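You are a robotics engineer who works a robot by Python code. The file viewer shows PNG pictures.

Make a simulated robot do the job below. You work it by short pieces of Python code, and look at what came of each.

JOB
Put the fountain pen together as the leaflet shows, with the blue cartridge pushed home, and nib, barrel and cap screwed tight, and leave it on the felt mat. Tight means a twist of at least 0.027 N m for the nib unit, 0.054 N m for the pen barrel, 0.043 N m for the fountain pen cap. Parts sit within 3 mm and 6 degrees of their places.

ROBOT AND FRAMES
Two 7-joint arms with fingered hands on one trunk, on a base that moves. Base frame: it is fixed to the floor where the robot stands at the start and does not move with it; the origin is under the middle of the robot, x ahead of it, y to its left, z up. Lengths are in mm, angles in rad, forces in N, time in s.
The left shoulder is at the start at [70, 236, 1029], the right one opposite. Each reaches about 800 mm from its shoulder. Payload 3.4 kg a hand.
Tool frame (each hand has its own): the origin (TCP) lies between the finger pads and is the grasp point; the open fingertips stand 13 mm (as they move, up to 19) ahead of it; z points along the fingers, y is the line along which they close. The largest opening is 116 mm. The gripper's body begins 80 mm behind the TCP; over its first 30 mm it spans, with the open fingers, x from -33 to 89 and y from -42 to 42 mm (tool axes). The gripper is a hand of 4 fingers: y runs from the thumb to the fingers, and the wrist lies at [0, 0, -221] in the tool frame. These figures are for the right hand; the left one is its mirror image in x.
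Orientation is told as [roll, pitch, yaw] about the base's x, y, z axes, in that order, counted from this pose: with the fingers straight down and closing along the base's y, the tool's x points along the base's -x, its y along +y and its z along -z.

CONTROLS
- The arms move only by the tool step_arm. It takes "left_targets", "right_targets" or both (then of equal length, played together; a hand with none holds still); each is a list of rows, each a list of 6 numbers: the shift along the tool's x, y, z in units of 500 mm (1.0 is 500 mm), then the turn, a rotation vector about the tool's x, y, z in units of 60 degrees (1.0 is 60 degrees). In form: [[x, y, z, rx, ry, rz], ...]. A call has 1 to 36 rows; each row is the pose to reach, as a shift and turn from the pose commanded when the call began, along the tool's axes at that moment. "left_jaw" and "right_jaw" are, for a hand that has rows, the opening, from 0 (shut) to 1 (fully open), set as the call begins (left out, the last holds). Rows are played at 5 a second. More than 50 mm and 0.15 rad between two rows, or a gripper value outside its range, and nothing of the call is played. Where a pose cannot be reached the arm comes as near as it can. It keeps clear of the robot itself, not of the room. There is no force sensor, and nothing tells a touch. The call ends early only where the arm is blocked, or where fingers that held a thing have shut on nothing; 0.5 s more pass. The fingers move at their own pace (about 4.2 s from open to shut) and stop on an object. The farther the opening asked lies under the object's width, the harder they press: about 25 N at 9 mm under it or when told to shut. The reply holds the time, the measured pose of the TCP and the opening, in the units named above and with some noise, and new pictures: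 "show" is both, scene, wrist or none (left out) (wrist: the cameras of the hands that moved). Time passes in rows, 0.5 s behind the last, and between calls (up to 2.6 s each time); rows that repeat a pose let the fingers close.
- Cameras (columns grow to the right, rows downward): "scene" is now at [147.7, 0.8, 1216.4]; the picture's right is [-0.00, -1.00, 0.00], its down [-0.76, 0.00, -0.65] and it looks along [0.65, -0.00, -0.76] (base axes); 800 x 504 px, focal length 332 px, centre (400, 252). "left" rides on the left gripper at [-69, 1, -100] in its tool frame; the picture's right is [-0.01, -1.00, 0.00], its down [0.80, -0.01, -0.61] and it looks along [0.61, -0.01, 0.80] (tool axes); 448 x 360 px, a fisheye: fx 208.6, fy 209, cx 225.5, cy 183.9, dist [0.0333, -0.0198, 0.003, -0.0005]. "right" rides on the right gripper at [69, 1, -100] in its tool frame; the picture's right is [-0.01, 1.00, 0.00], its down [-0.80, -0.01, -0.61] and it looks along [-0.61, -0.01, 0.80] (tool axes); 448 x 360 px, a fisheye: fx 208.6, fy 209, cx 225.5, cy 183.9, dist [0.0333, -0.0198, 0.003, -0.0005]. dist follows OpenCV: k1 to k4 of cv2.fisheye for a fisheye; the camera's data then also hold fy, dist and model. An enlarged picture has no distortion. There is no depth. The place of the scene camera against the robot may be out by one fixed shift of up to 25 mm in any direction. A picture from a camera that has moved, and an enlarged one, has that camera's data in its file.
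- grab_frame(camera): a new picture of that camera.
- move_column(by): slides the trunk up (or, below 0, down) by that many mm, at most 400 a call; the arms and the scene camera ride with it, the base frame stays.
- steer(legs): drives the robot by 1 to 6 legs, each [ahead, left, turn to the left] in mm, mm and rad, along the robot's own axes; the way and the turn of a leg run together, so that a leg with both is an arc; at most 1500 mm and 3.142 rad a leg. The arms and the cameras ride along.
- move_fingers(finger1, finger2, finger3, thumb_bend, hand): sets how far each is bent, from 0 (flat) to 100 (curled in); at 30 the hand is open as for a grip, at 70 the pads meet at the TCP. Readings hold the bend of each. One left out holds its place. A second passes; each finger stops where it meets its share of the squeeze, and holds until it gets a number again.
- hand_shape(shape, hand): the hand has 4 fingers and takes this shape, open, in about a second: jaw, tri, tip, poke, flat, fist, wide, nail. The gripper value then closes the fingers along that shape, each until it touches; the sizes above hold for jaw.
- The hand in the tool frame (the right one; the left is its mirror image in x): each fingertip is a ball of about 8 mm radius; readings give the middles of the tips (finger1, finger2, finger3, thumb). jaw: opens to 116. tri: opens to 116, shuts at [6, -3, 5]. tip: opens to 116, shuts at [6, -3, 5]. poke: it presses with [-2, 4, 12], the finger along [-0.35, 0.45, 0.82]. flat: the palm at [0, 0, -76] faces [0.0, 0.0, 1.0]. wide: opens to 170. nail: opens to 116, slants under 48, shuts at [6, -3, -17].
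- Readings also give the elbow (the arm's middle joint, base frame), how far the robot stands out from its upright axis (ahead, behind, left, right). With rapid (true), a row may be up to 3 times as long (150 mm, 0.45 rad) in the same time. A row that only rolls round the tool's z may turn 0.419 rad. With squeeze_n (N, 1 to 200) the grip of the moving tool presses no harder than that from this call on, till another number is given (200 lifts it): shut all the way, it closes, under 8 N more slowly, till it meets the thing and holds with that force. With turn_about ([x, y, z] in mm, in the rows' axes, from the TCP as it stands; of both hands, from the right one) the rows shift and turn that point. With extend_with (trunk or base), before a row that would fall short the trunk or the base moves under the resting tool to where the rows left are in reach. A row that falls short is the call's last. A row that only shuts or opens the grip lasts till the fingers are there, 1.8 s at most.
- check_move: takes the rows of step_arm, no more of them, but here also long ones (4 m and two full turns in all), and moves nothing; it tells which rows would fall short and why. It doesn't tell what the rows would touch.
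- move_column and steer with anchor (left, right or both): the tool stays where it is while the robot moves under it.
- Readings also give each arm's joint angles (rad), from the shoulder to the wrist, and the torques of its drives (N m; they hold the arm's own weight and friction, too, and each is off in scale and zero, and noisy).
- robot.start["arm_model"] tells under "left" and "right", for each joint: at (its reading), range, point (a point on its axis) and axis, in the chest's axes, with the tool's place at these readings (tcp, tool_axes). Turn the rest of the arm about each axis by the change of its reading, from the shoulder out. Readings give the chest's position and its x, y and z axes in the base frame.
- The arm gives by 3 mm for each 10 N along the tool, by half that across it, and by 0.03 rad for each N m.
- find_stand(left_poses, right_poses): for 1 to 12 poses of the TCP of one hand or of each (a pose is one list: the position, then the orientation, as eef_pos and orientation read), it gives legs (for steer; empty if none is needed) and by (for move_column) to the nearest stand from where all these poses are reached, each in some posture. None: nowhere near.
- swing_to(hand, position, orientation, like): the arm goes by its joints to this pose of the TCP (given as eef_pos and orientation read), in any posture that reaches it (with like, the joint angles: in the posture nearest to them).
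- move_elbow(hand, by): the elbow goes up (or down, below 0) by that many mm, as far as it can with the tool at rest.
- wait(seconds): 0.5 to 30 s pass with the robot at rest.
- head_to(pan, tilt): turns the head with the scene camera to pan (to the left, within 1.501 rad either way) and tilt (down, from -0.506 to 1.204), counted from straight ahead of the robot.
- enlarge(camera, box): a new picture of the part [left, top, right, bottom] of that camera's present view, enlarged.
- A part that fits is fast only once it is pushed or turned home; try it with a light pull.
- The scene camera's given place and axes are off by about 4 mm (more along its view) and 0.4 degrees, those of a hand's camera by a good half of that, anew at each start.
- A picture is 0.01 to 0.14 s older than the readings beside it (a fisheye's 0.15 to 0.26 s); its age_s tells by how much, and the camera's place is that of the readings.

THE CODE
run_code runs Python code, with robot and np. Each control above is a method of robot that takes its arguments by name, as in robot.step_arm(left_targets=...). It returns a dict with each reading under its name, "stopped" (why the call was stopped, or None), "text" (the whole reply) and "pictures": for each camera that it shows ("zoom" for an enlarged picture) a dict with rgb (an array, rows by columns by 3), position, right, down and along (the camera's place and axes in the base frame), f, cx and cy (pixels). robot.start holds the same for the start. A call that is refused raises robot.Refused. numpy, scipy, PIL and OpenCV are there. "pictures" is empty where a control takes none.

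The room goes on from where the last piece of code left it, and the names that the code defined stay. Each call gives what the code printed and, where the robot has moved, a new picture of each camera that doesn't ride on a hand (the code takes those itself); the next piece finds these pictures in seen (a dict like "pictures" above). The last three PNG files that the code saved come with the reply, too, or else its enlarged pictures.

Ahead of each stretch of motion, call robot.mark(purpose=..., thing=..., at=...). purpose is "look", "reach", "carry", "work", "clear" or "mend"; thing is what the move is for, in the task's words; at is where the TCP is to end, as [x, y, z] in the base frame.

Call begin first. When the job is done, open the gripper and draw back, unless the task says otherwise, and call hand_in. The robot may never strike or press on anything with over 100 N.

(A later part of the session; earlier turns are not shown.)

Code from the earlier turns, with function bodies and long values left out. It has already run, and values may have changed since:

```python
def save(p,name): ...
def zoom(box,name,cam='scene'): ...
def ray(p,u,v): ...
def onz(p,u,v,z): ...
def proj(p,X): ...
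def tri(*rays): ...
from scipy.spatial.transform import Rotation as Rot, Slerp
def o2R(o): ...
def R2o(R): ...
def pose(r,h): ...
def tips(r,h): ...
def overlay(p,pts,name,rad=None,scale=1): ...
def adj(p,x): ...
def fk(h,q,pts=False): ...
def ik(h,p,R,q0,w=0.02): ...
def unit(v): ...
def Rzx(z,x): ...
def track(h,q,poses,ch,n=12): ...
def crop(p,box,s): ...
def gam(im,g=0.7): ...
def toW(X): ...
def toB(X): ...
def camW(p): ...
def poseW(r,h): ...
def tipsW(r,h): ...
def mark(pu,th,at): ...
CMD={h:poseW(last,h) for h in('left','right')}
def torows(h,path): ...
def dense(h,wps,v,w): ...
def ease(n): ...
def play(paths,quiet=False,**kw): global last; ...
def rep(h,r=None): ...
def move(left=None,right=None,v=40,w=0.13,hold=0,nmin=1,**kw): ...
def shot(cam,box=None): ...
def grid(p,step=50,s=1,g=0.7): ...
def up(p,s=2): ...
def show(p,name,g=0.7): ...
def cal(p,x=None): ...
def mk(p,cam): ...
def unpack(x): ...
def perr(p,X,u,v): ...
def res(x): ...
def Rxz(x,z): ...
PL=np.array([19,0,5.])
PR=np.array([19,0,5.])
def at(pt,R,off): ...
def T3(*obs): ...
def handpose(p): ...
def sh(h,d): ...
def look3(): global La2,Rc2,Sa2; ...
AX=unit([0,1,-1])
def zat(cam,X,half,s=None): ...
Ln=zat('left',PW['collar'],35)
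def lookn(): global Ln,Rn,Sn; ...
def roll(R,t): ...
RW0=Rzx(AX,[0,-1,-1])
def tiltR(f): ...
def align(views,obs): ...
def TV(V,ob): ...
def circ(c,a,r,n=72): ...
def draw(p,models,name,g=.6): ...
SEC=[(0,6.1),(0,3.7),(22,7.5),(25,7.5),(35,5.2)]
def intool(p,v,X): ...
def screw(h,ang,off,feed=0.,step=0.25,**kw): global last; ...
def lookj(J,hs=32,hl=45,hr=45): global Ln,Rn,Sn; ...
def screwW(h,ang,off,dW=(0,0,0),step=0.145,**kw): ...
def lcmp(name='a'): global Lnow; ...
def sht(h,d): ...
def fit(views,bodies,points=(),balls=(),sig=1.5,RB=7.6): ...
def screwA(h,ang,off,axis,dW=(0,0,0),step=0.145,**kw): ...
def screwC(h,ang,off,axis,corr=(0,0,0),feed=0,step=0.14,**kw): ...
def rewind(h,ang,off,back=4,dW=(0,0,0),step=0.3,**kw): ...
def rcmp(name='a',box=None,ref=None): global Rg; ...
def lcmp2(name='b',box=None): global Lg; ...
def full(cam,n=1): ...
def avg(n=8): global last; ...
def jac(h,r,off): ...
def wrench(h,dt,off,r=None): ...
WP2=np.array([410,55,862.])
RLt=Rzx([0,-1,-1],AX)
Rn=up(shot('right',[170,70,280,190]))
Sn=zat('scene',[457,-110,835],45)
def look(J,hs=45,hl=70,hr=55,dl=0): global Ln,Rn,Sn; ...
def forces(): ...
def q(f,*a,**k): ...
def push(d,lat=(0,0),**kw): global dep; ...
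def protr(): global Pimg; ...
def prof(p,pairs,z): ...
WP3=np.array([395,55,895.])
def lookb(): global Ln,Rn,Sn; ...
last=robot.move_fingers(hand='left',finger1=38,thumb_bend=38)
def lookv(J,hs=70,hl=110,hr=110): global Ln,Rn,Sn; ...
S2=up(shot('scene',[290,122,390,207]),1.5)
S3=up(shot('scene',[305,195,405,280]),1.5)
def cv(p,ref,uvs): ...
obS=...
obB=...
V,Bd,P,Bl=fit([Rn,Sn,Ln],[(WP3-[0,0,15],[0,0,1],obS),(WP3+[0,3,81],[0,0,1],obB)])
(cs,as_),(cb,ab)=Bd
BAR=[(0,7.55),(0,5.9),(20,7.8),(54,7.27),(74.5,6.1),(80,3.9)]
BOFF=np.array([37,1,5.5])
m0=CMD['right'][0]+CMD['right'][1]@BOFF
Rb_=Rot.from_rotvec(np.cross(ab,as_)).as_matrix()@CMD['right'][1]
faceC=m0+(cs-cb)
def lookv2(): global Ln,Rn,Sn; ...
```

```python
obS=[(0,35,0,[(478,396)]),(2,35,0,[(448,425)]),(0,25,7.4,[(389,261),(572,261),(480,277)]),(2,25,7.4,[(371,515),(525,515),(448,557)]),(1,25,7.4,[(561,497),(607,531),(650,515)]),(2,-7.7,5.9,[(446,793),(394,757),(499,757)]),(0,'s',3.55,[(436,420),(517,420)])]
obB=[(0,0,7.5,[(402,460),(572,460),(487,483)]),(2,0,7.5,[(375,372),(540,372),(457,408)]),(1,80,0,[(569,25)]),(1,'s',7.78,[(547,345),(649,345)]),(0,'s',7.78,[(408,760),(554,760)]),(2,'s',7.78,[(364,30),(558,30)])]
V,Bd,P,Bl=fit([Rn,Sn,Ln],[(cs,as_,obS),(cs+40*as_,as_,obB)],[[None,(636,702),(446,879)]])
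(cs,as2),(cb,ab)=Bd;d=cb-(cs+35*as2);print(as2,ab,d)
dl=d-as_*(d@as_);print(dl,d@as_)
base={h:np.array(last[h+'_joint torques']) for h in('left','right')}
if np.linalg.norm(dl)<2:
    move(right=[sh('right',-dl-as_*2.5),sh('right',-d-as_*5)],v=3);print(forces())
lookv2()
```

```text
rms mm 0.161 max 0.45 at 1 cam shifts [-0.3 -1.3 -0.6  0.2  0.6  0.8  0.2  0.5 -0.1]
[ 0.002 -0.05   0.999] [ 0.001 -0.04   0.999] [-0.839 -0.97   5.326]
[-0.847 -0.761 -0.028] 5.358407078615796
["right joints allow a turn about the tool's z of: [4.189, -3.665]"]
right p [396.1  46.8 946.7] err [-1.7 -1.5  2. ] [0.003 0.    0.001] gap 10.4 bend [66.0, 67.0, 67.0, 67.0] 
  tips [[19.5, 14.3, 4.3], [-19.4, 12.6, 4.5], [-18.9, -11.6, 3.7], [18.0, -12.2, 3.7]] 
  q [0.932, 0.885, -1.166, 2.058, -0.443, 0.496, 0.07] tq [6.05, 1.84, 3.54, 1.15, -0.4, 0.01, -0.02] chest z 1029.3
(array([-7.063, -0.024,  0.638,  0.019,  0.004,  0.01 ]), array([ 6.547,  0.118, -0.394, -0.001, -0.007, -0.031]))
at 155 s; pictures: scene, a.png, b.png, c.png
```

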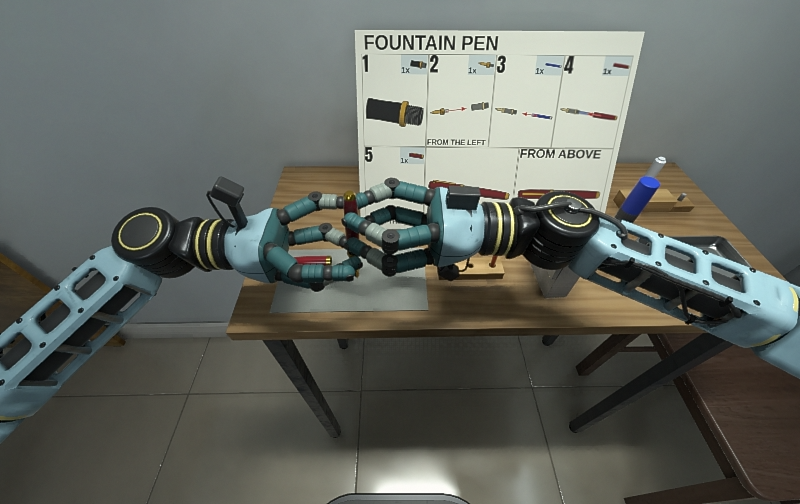

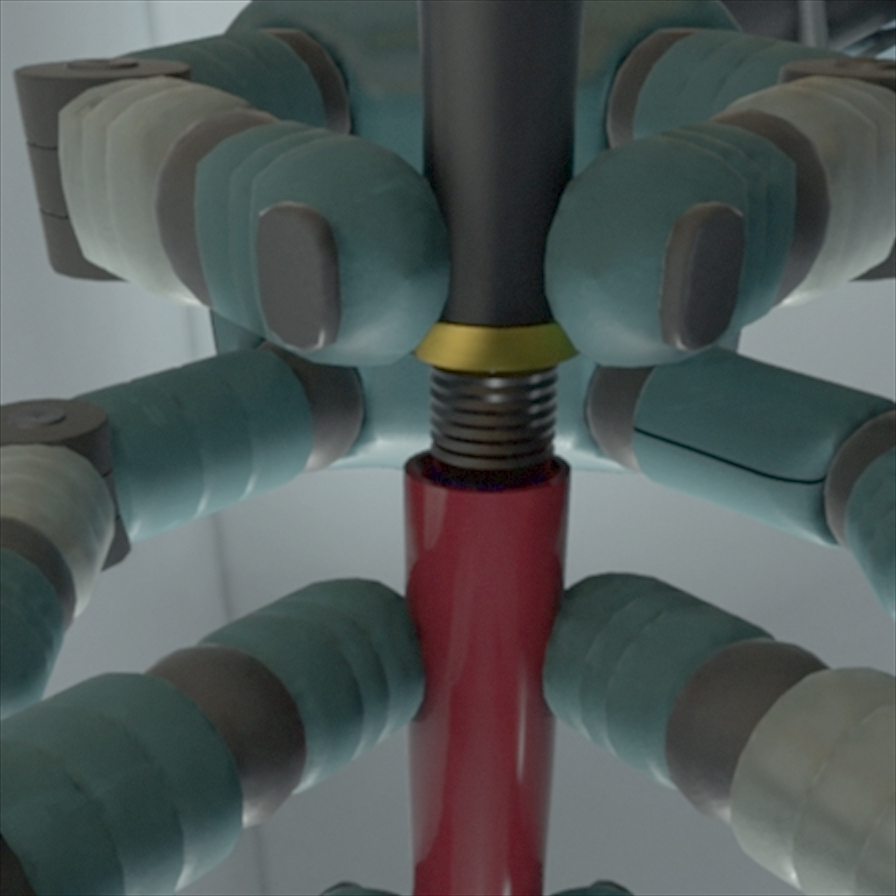

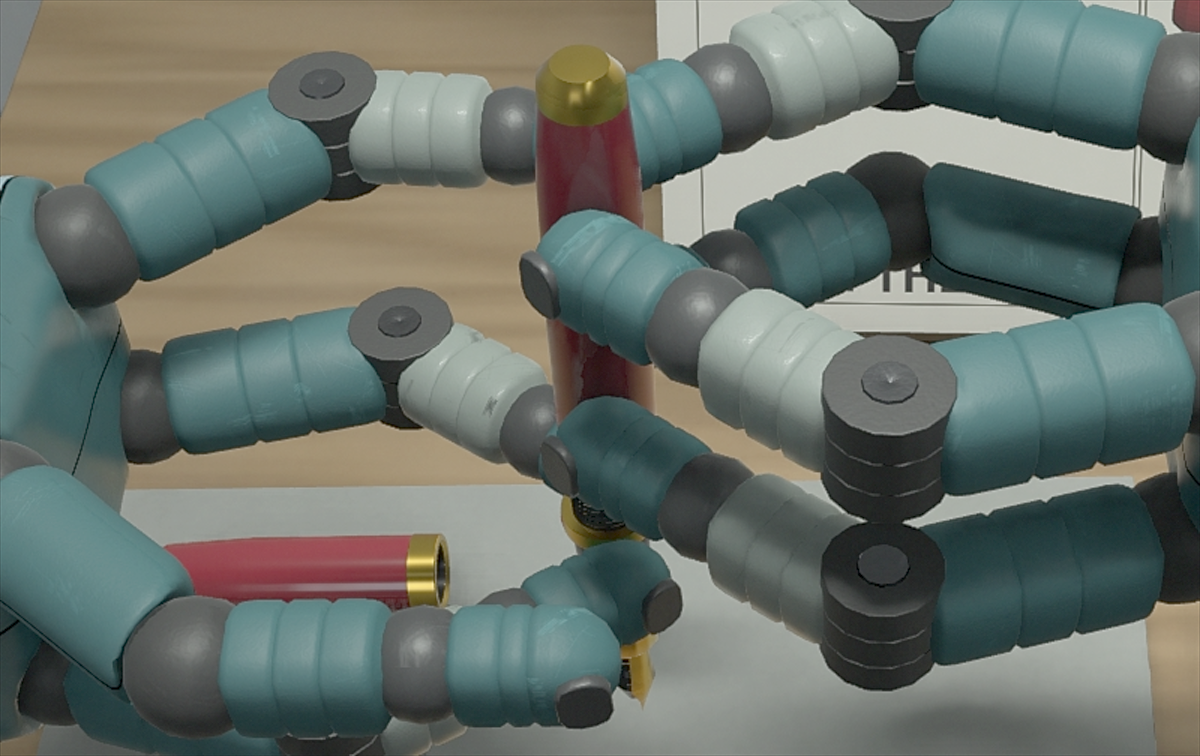

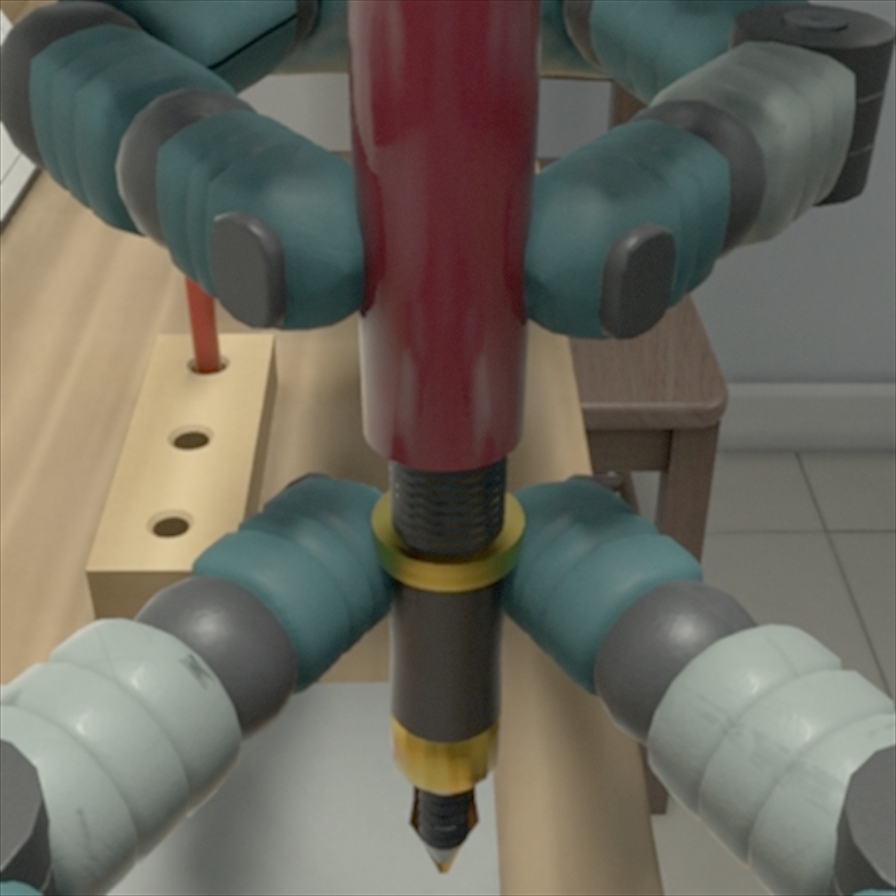

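```python
lookv2(); rep('left'); rep('right'); print(forces())
```

```text
left p [394.1  59.  911.9] err [-0.9 -1.  -2.1] [ 0.004  0.    -0.002] gap 91.7 bend [39.0, 67.0, 67.0, 38.0] 
  tips [[-19.5, 52.5, 3.8], [18.4, 11.2, 4.8], [19.2, -10.8, 4.8], [-18.9, -54.4, 5.4]] 
  q [0.272, 0.864, -0.41, 2.044, 2.321, -0.96, 0.305] tq [9.95, 2.54, 6.55, 4.9, 1.92, 0.79, 0.02] chest z 1029.3
right p [396.1  46.8 946.7] err [-1.7 -1.5  2. ] [0.003 0.    0.001] gap 10.4 bend [66.0, 67.0, 67.0, 67.0] 
  tips [[19.5, 14.3, 4.3], [-19.4, 12.6, 4.5], [-18.9, -11.6, 3.7], [18.0, -12.2, 3.7]] 
  q [0.932, 0.885, -1.166, 2.058, -0.443, 0.496, 0.07] tq [6.05, 1.84, 3.54, 1.15, -0.4, 0.01, -0.02] chest z 1029.3
(array([-7.063, -0.024,  0.638,  0.019,  0.004,  0.01 ]), array([ 6.547,  0.118, -0.394, -0.001, -0.007, -0.031]))
at 155 s; pictures: a.png, b.png, c.png
```

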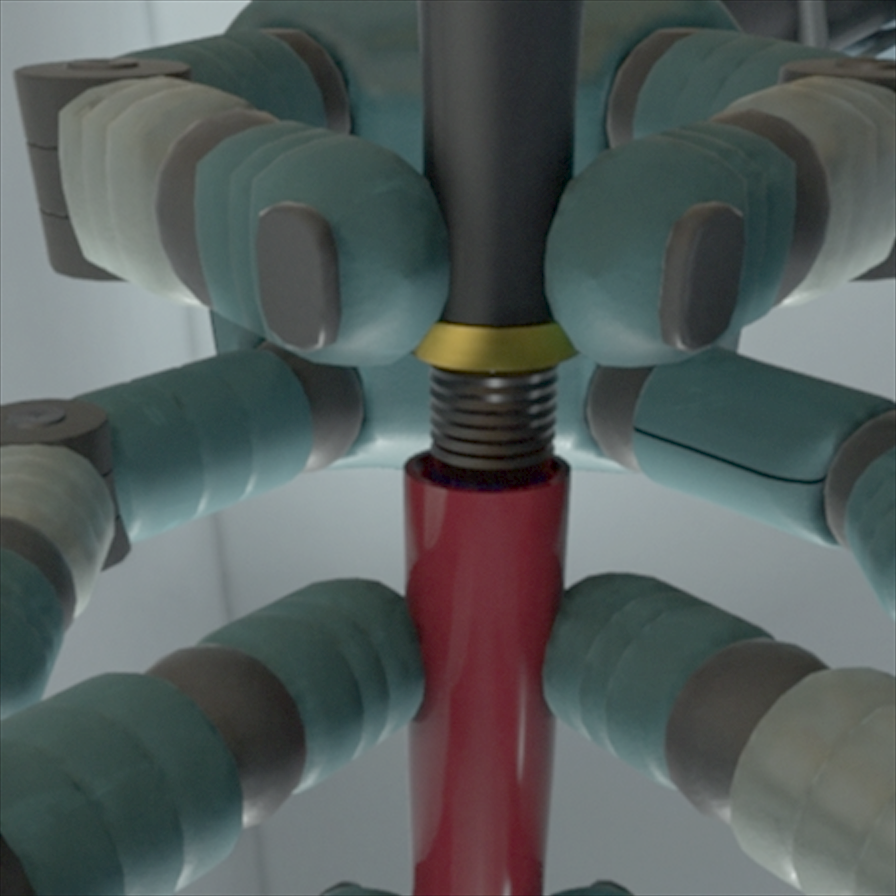

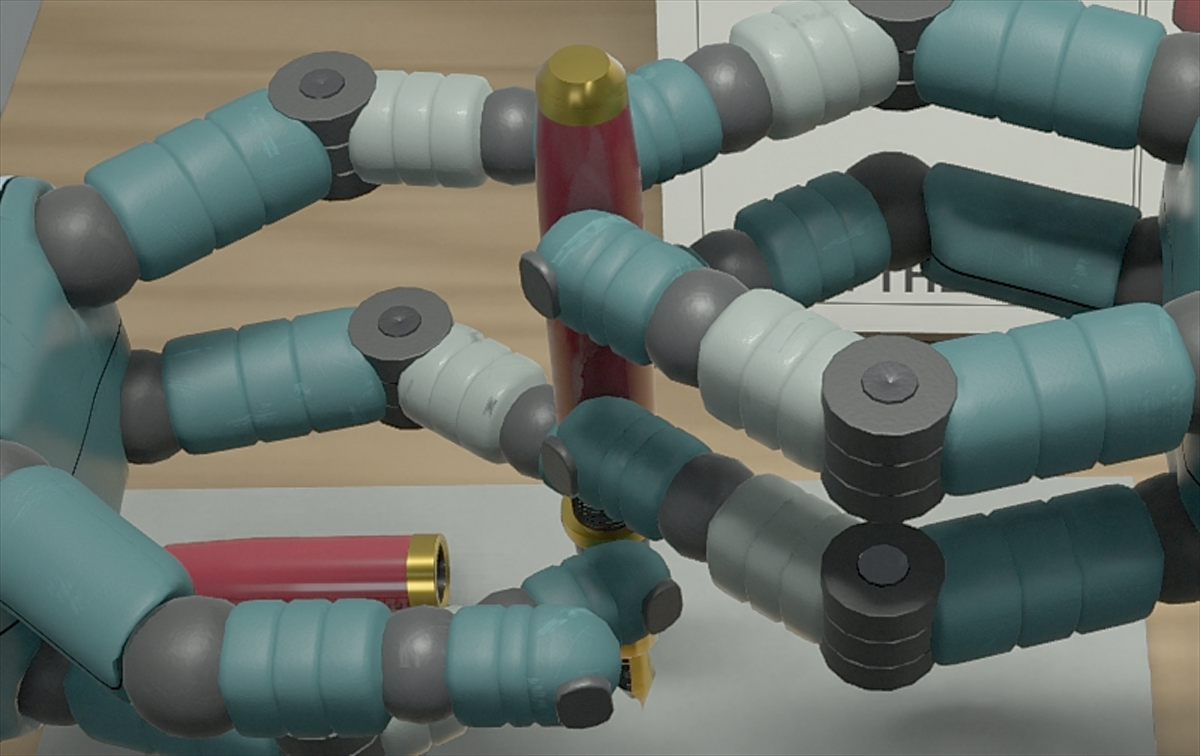

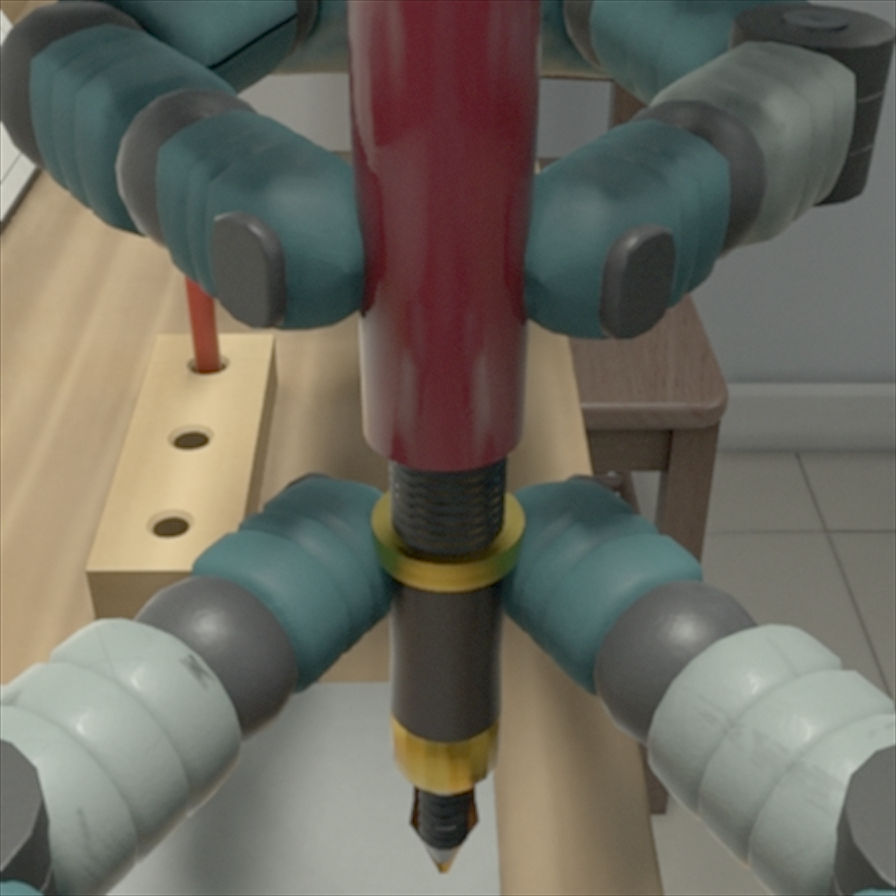

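```python
Rz=up(shot('right',[210,90,254,134]));Lz=up(shot('left',[203,160,247,204]));show(Rz,'a',.5);show(Lz,'b',.5);print(Rz['rgb'].shape,Rz['f'],Lz['f'])
```

```text
(896, 896, 3) 3342.4 3342.4
at 155 s; pictures: a.png, b.png
```

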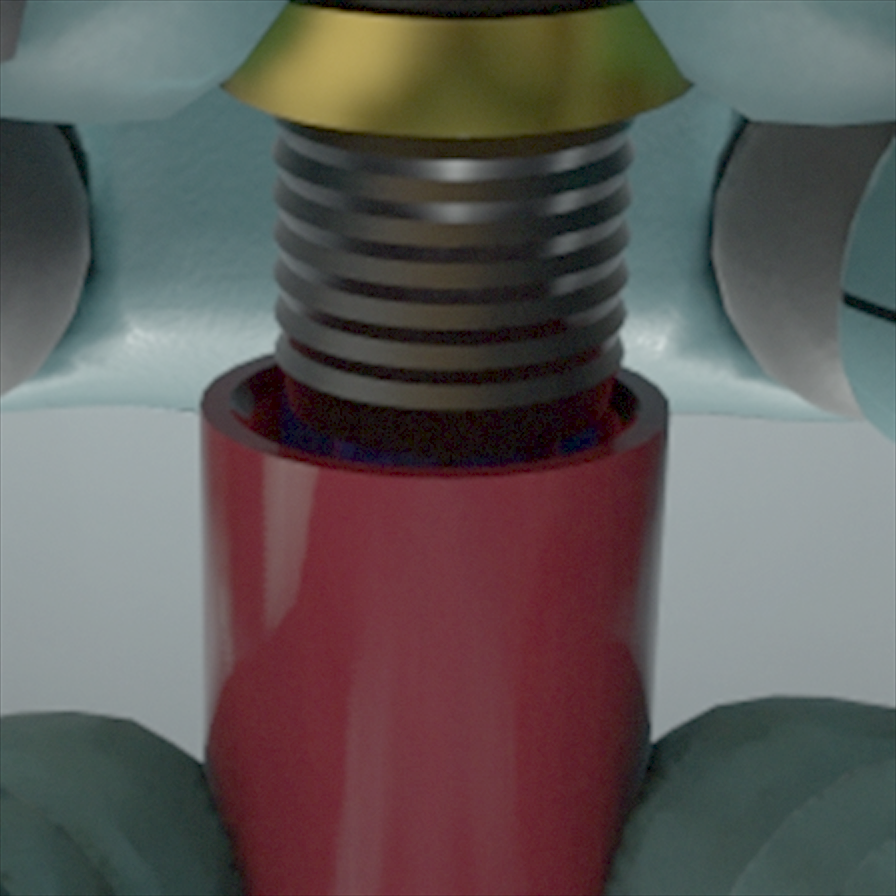

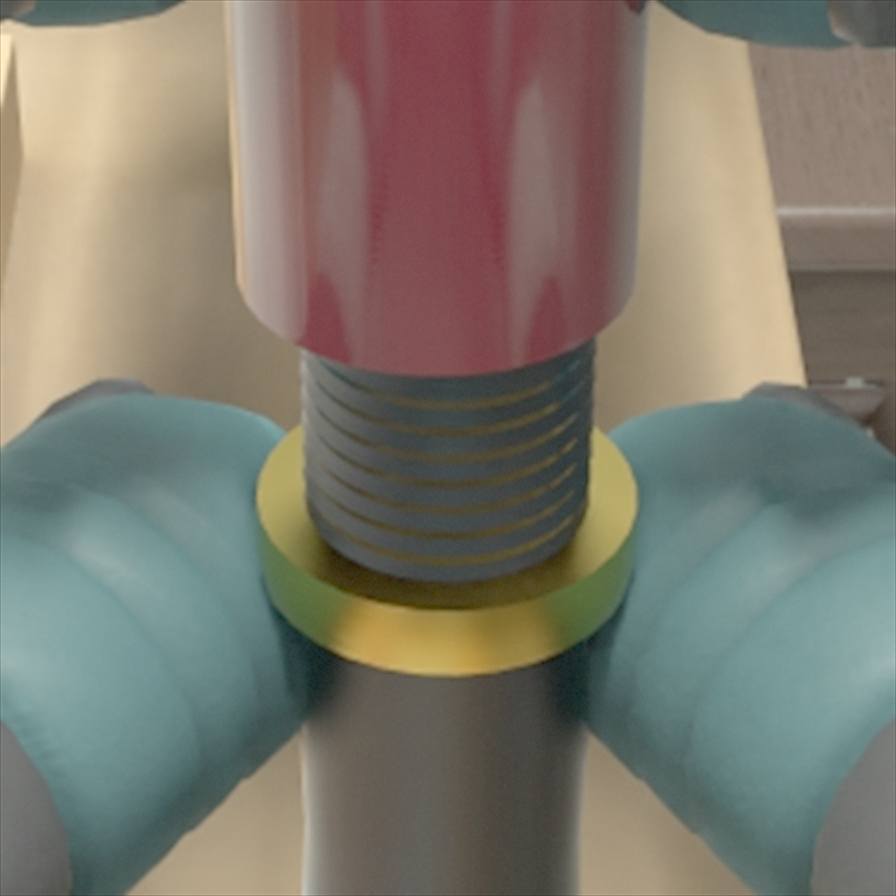

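```python
views=[Rz,Lz,Rn,Ln,Sn]
sec=(WP3+[0,0,-17],[0,-.04,1],[(0,25,7.5,[(223,86),(260,110),(340,130),(450,138),(560,130),(650,108),(692,84)]),(0,22,7.5,[(300,4),(450,15),(630,5)]),
 (0,'side',5.65,[(274,160),(275,280),(275,350),(634,155),(629,280),(624,350)]),
 (1,25,7.5,[(257,497),(275,450),(300,428),(598,428),(625,460),(637,500),(620,550),(560,592),(450,609),(340,592),(280,552)]),(1,22,7.5,[(310,645),(380,670),(450,676),(520,668),(580,642)]),
 (2,25,7.5,[(416,356),(450,369),(497,373),(545,368),(578,354)]),(2,'side',6.1,[(418,10),(581,10)]),
 (3,25,7.5,[(372,522),(400,558),(448,566),(500,556),(524,522)]),(3,0,6.1,[(400,728),(445,742),(490,728)]),(3,'side',6.1,[(391,700),(501,700)])])
bar=(WP3+[0,0,18],[0,-.04,1],[(0,0,7.55,[(201,410),(225,373),(275,355),(620,367),(650,385),(669,415),(650,440),(600,457),(520,472),(440,475),(350,470),(260,450),(220,433)]),
 (1,0,7.55,[(237,285),(260,322),(300,349),(360,369),(440,376),(520,368),(590,340),(625,308),(635,285)]),
 (2,0,7.55,[(405,470),(430,484),(487,491),(545,484),(570,468)]),(2,'side',7.8,[(414,880),(546,880)]),
 (3,0,7.55,[(364,437),(390,461),(443,471),(500,459),(523,437)]),(3,'side',7.8,[(348,20),(541,20)]),
 (4,80,0,[(579,64)]),(4,'side',7.8,[(556,380),(651,380)]),(4,'side',7.2,[(539,200),(643,200)])])
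V,Bd,P,Bl=fit(views,[sec,bar])
(cs,as_),(cb,ab)=Bd;print(cs,as_,cb,ab)
d=cb-cs;print('s',d@as_,'lat',d-as_*(d@as_))
draw(V[0],[(cs,as_,SEC),(cb,ab,BAR)],'a');draw(V[1],[(cs,as_,SEC),(cb,ab,BAR)],'b');draw(V[4],[(cs,as_,SEC+[(-31,.3)]),(cb,ab,BAR)],'c')
```

```text
rms mm 0.141 max 0.85 at 87 cam shifts [-1.2 -1.7 -1.1  1.1  2.1  0.5 -1.1 -4.7 -2.1  1.   2.2  0.6  0.1  0.1
  1.5]
[395.41   57.835 876.905] [-0.004 -0.018  1.   ] [395.796  56.039 911.671] [ 0.002 -0.058  0.998]
s 34.79162196982075 lat [ 0.508 -1.155 -0.02 ]
at 155 s; pictures: a.png, b.png, c.png
```

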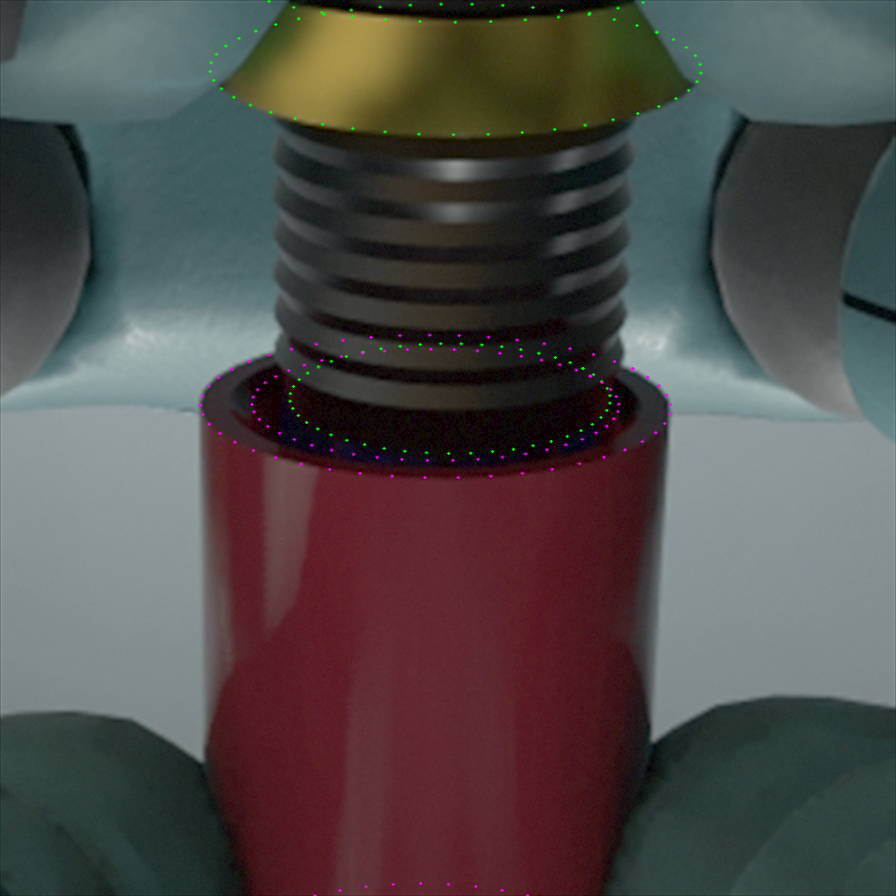

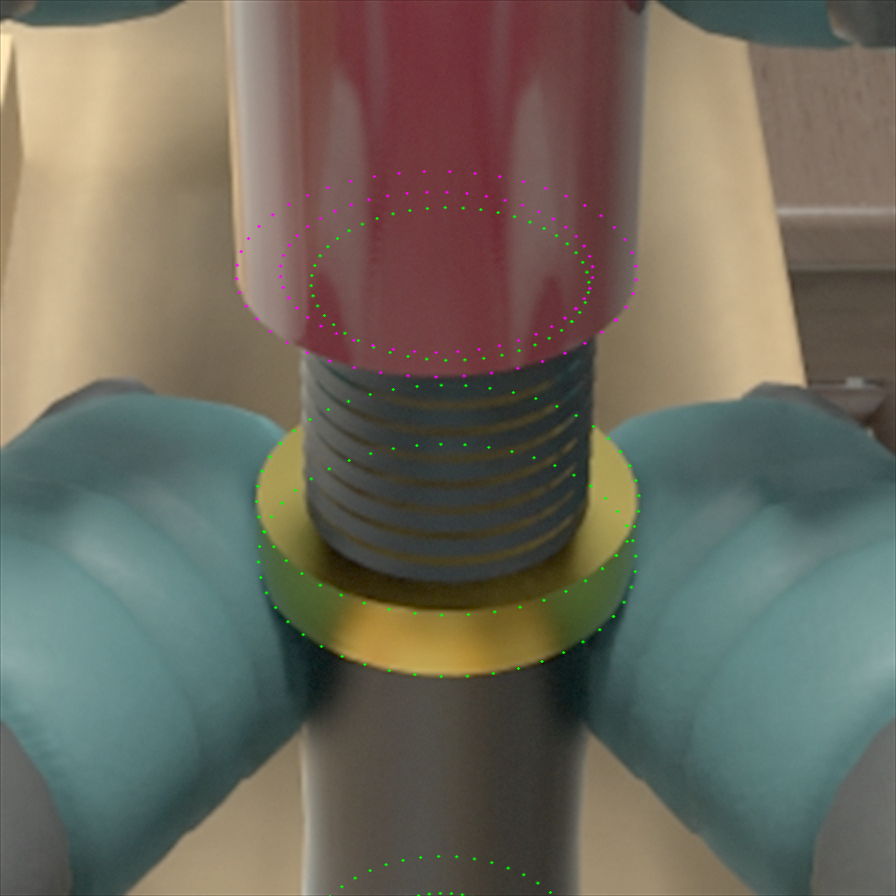

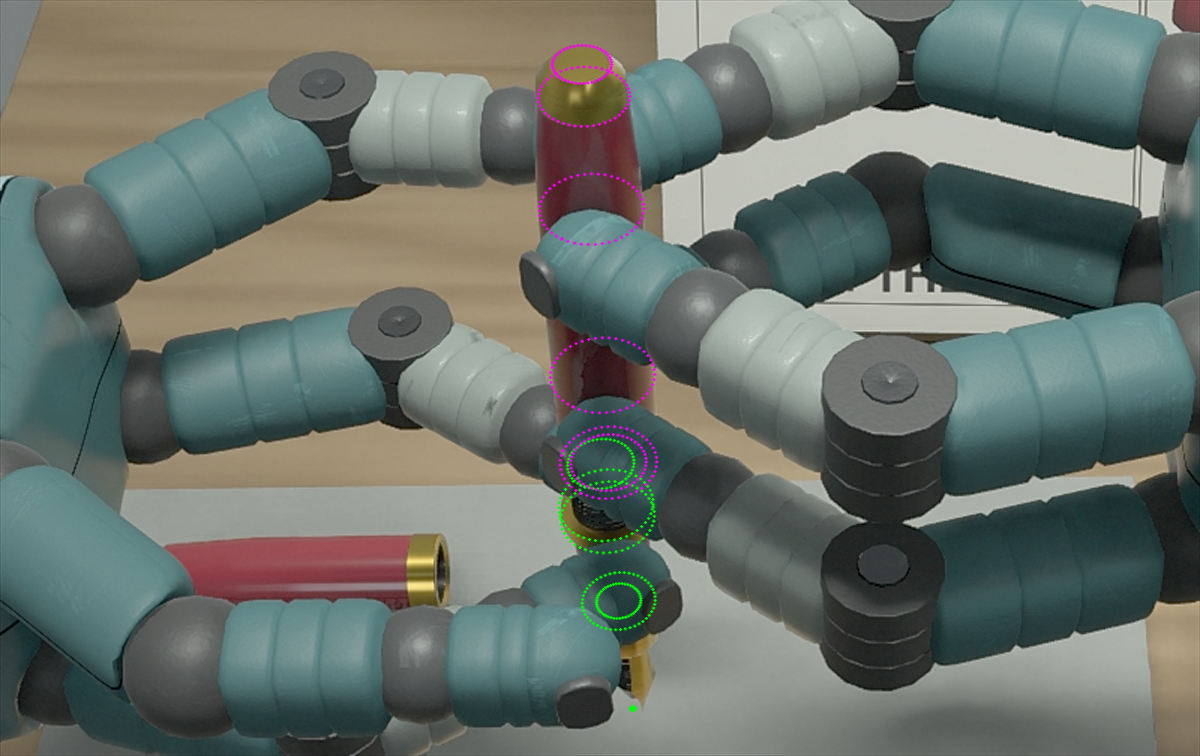

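```python
U=unit([0,-.05,1])
tg=sh('right',U*5+[-.5,1.1,0]);mark('mend','pen barrel',tg[0])
move(right=[sh('right',U*4),tg],v=2,hold=0)
print(forces())
Rz=up(shot('right',[210,90,254,134]));Lz=up(shot('left',[203,160,247,204]));Sn=up(zat('scene',WP3+[0,0,35],80),1.5);show(Rz,'a',.5);show(Lz,'b',.5);show(Sn,'c',.6)
```

```text
["right joints allow a turn about the tool's z of: [4.189, -3.665]"]
right p [395.3  48.1 947.9] err [-2.  -1.  -1.8] [-0.     0.     0.002] gap 10.4 bend [66.0, 67.0, 67.0, 67.0] 
  tips [[19.5, 14.3, 4.3], [-19.4, 12.6, 4.5], [-18.9, -11.6, 3.7], [18.0, -12.2, 3.7]] 
  q [0.942, 0.883, -1.173, 2.063, -0.449, 0.487, 0.082] tq [9.14, 1.46, 6.41, 2.93, 0.4, -0.06, 0.05] chest z 1029.3
(array([0.26 , 0.06 , 0.013, 0.003, 0.001, 0.008]), array([-0.892,  0.45 , -1.393,  0.003,  0.001,  0.031]))
at 156 s; pictures: scene, a.png, b.png, c.png
```

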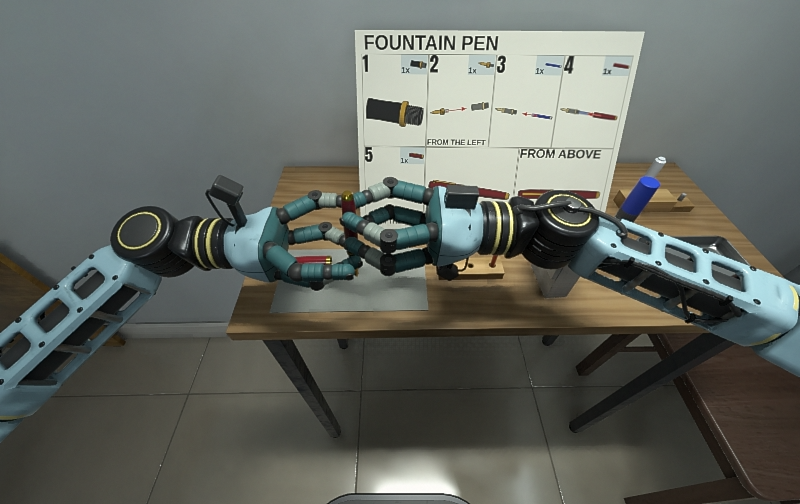

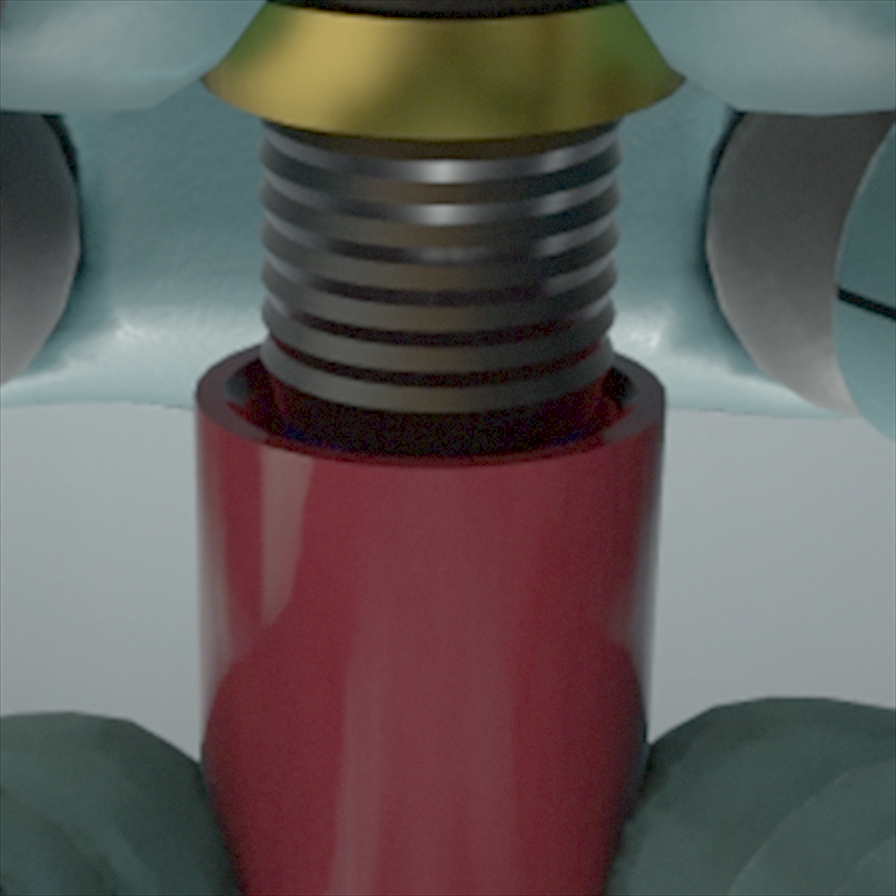

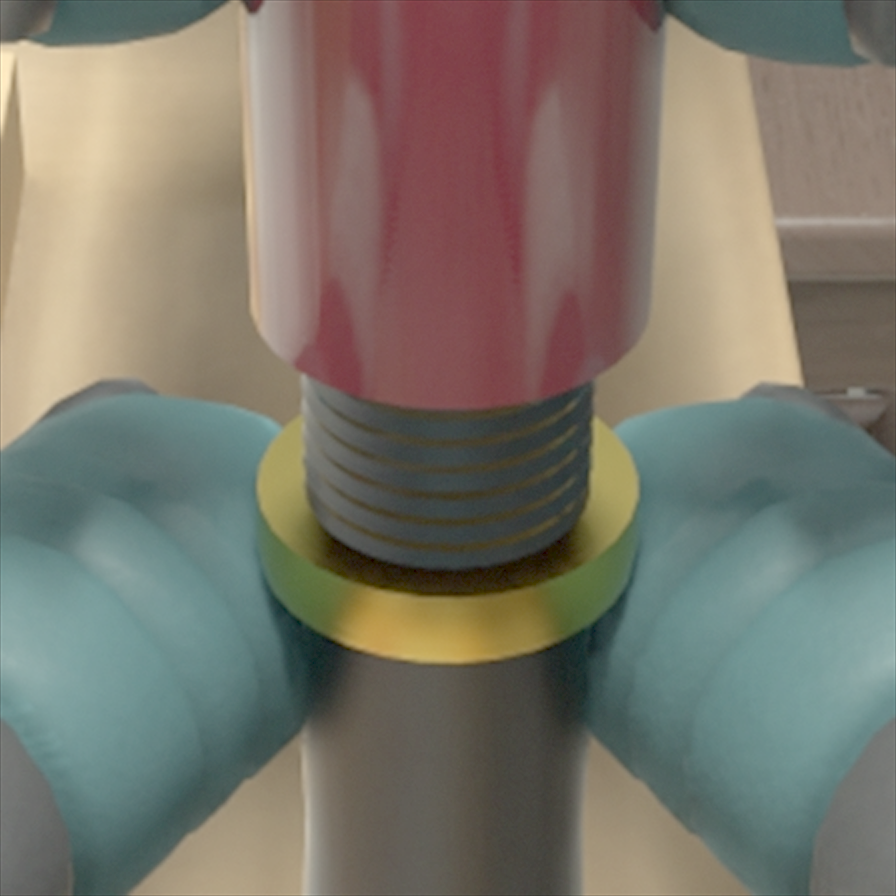

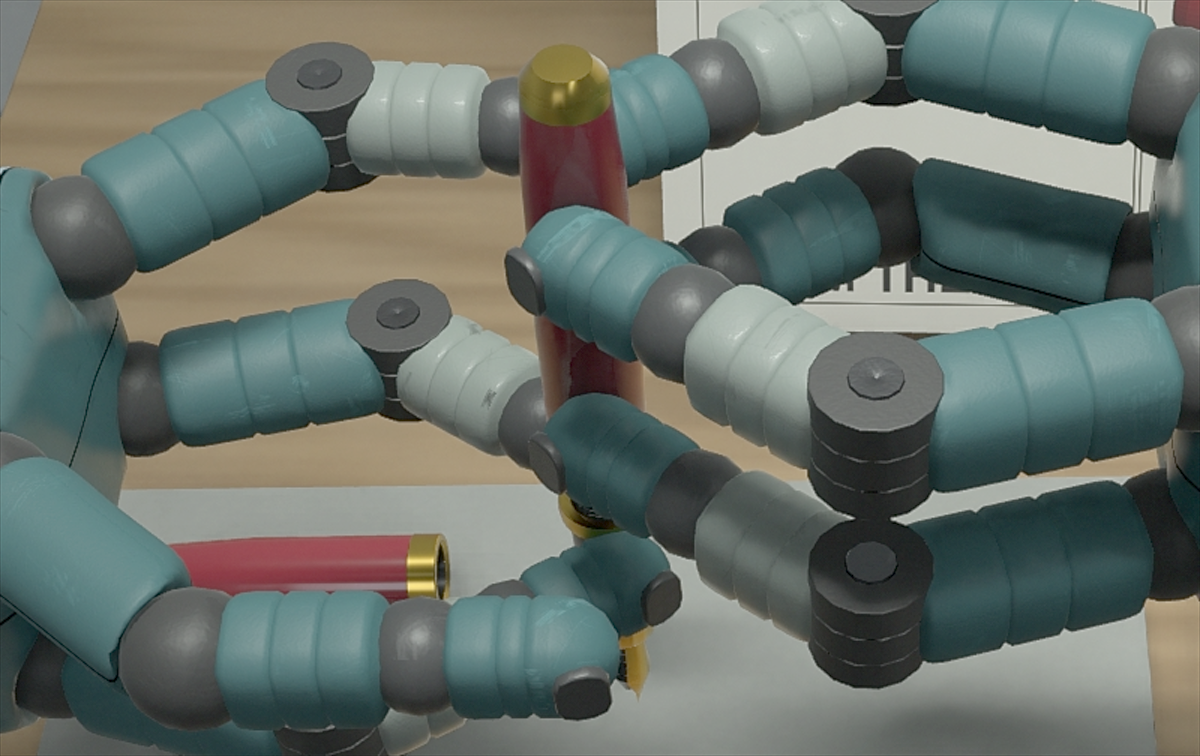

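```python
U=unit([0,-.035,1])
tg=sh('right',-U*7);mark('carry','pen barrel',tg[0])
for dd in (3,2,2):
    q(move,right=[sh('right',-U*dd)],v=1.5)
    wl,wr=forces();print(dd,wl,wr)
    if wl[0]<-2: break
def lookz():
    global Rz,Lz,Sn
    Rz=up(shot('right',[210,90,254,134]));Lz=up(shot('left',[203,160,247,204]));Sn=up(zat('scene',WP3+[0,0,35],80),1.5);show(Rz,'a',.5);show(Lz,'b',.5);show(Sn,'c',.6)
lookz()
```

```text
3 [-0.04  -0.073 -0.093  0.013  0.003  0.02 ] [-0.306  0.289 -0.167  0.    -0.008 -0.014]
2 [ 0.746 -0.295 -0.262 -0.043  0.008 -0.022] [-1.822  0.955 -2.036  0.002 -0.007 -0.017]
2 [-1.479  0.109  0.191  0.031 -0.004  0.035] [ 0.757  0.548 -0.92  -0.002 -0.006 -0.019]
at 158 s; pictures: scene, a.png, b.png, c.png
```

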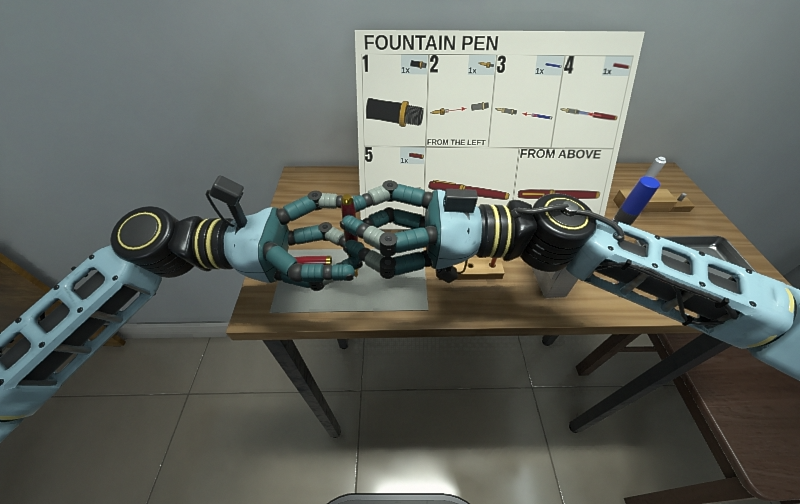

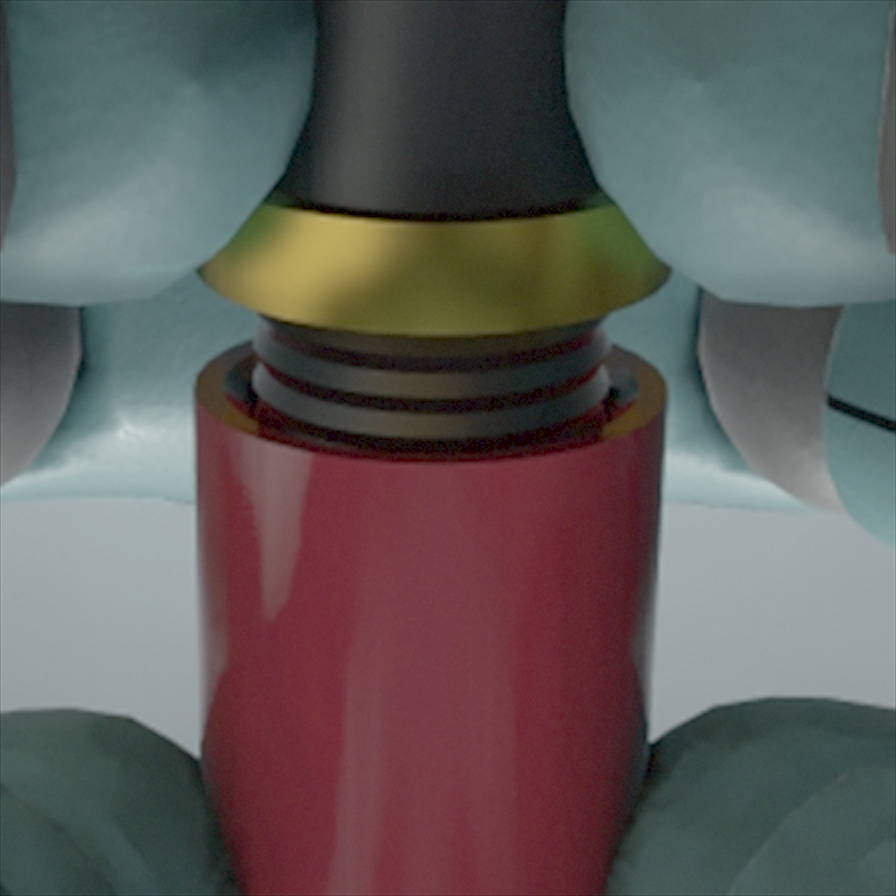

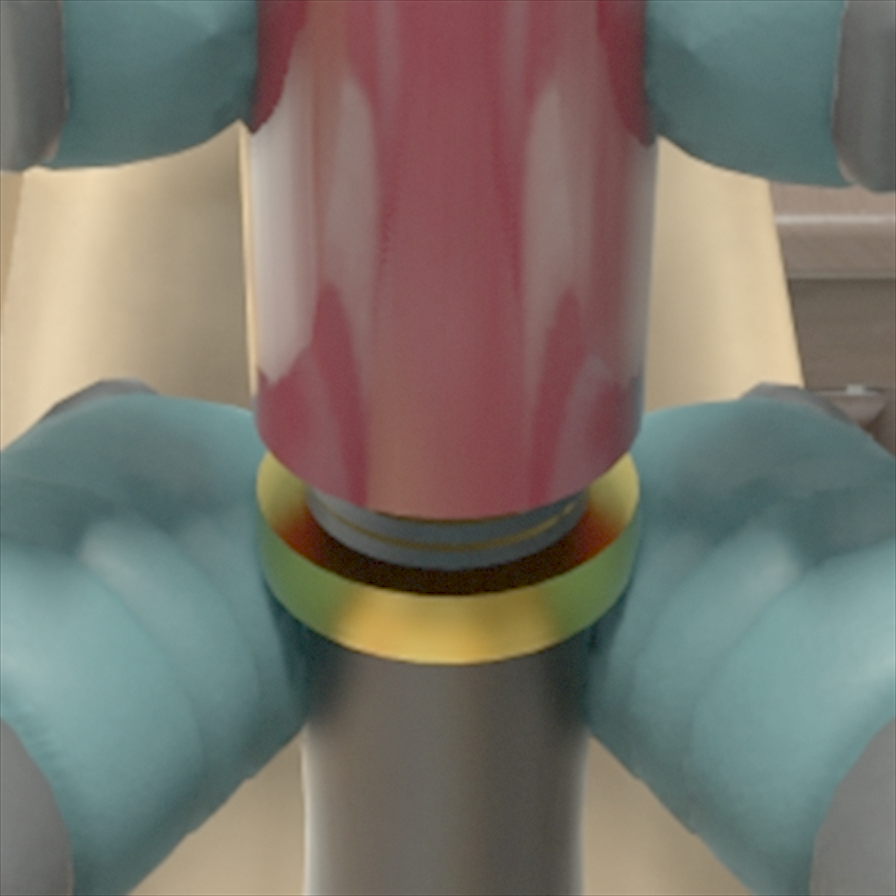

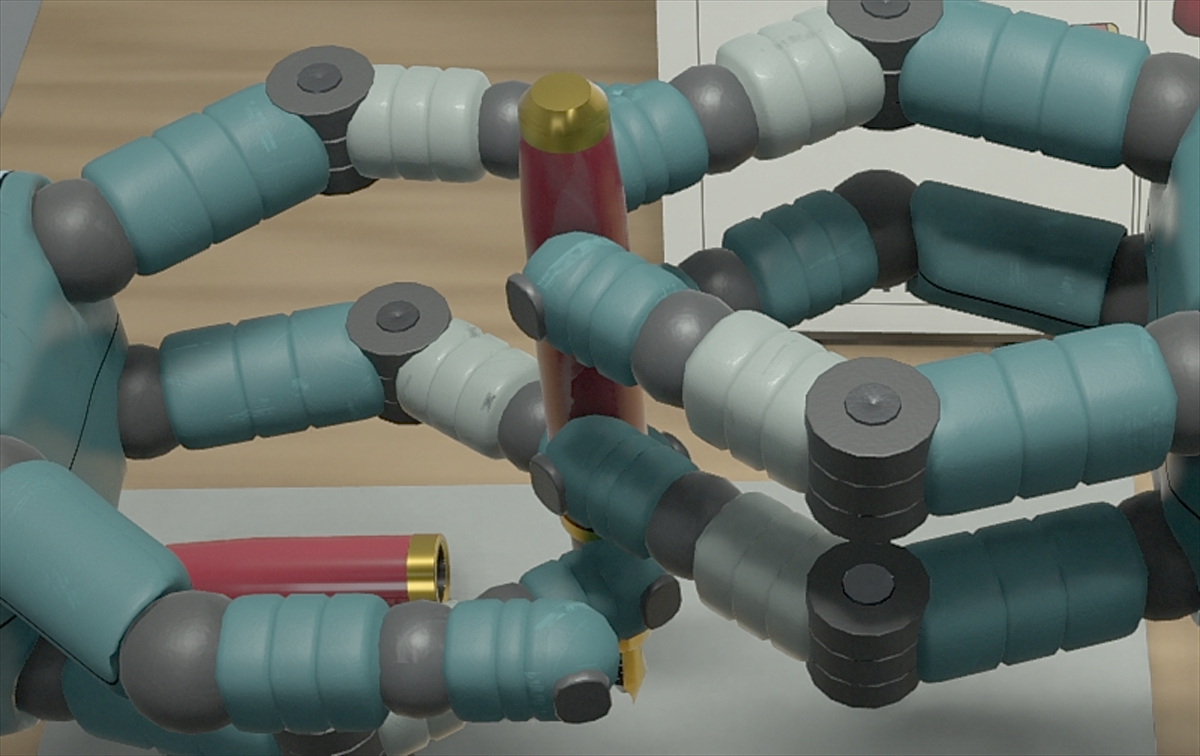

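```python
chW=toW(np.array(last['chest position']));print(chW)
print([ (j['range']) for j in robot.start['arm_model']['right']['joints']] if 'joints' in robot.start['arm_model']['right'] else robot.start['arm_model']['right'].keys())
G=WP2-AX*70
ps=[('th%.1f'%t,*at(G,roll(RW0,t),PR)) for t in (0,1.2,2.3,1.2,0,-1.3,-2.6,-3.9,-2.6,-1.3,0)]
track('right',last['right_joint angles'],ps,chW)
track('left',last['left_joint angles'],[('tilt',*at(WP2,RLt,PL))],chW)
print(RLt,RW0)
```

```text
[  -2.68     2.811 1029.3  ]
dict_keys(['at', 'range', 'point', 'axis', 'slides', 'tcp', 'tool_axes'])
right th0.0 [ 1.84  0.8  -1.69  1.99 -1.01  0.85  1.04] err 0.0 elbow [ 268. -411. 1082.]
right th1.2 [ 1.98  0.77 -1.89  1.93 -0.83  0.78  2.07] err 0.0 elbow [ 265. -406. 1107.]
right th2.3 [ 2.15  0.76 -2.14  1.97 -0.63  0.68  2.99] err 0.0 elbow [ 252. -405. 1135.]
right th1.2 [ 1.98  0.77 -1.9   1.93 -0.82  0.78  2.07] err 0.0 elbow [ 265. -406. 1107.]
right th0.0 [ 1.84  0.8  -1.7   1.99 -1.    0.85  1.04] err 0.0 elbow [ 268. -411. 1083.]
right th-1.3 [ 1.68  0.87 -1.54  2.09 -1.14  0.91 -0.18] err 0.0 elbow [ 261. -425. 1052.]
right th-2.6 [ 1.52  0.91 -1.42  2.07 -1.2   0.97 -1.52] err 0.0 elbow [ 255. -432. 1024.]
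right th-3.9 [ 1.41  0.84 -1.29  1.97 -1.24  1.06 -2.85] err 0.0 elbow [ 266. -420. 1006.]
right th-2.6 [ 1.52  0.91 -1.42  2.07 -1.2   0.97 -1.52] err 0.0 elbow [ 255. -432. 1024.]
right th-1.3 [ 1.69  0.87 -1.55  2.09 -1.13  0.9  -0.18] err 0.0 elbow [ 261. -425. 1053.]
right th0.0 [ 1.85  0.8  -1.71  1.99 -0.99  0.84  1.03] err 0.0 elbow [ 268. -411. 1085.]
left tilt [ 0.93  0.83 -0.82  2.06  1.7  -1.29  1.03] err 0.0 elbow [236. 427. 926.]
[[ 0.     1.     0.   ]
 [ 0.707  0.    -0.707]
 [-0.707  0.    -0.707]] [[ 0.    -1.     0.   ]
 [-0.707  0.     0.707]
 [-0.707 -0.    -0.707]]
at 158 s; pictures: none, as the robot has not moved
```

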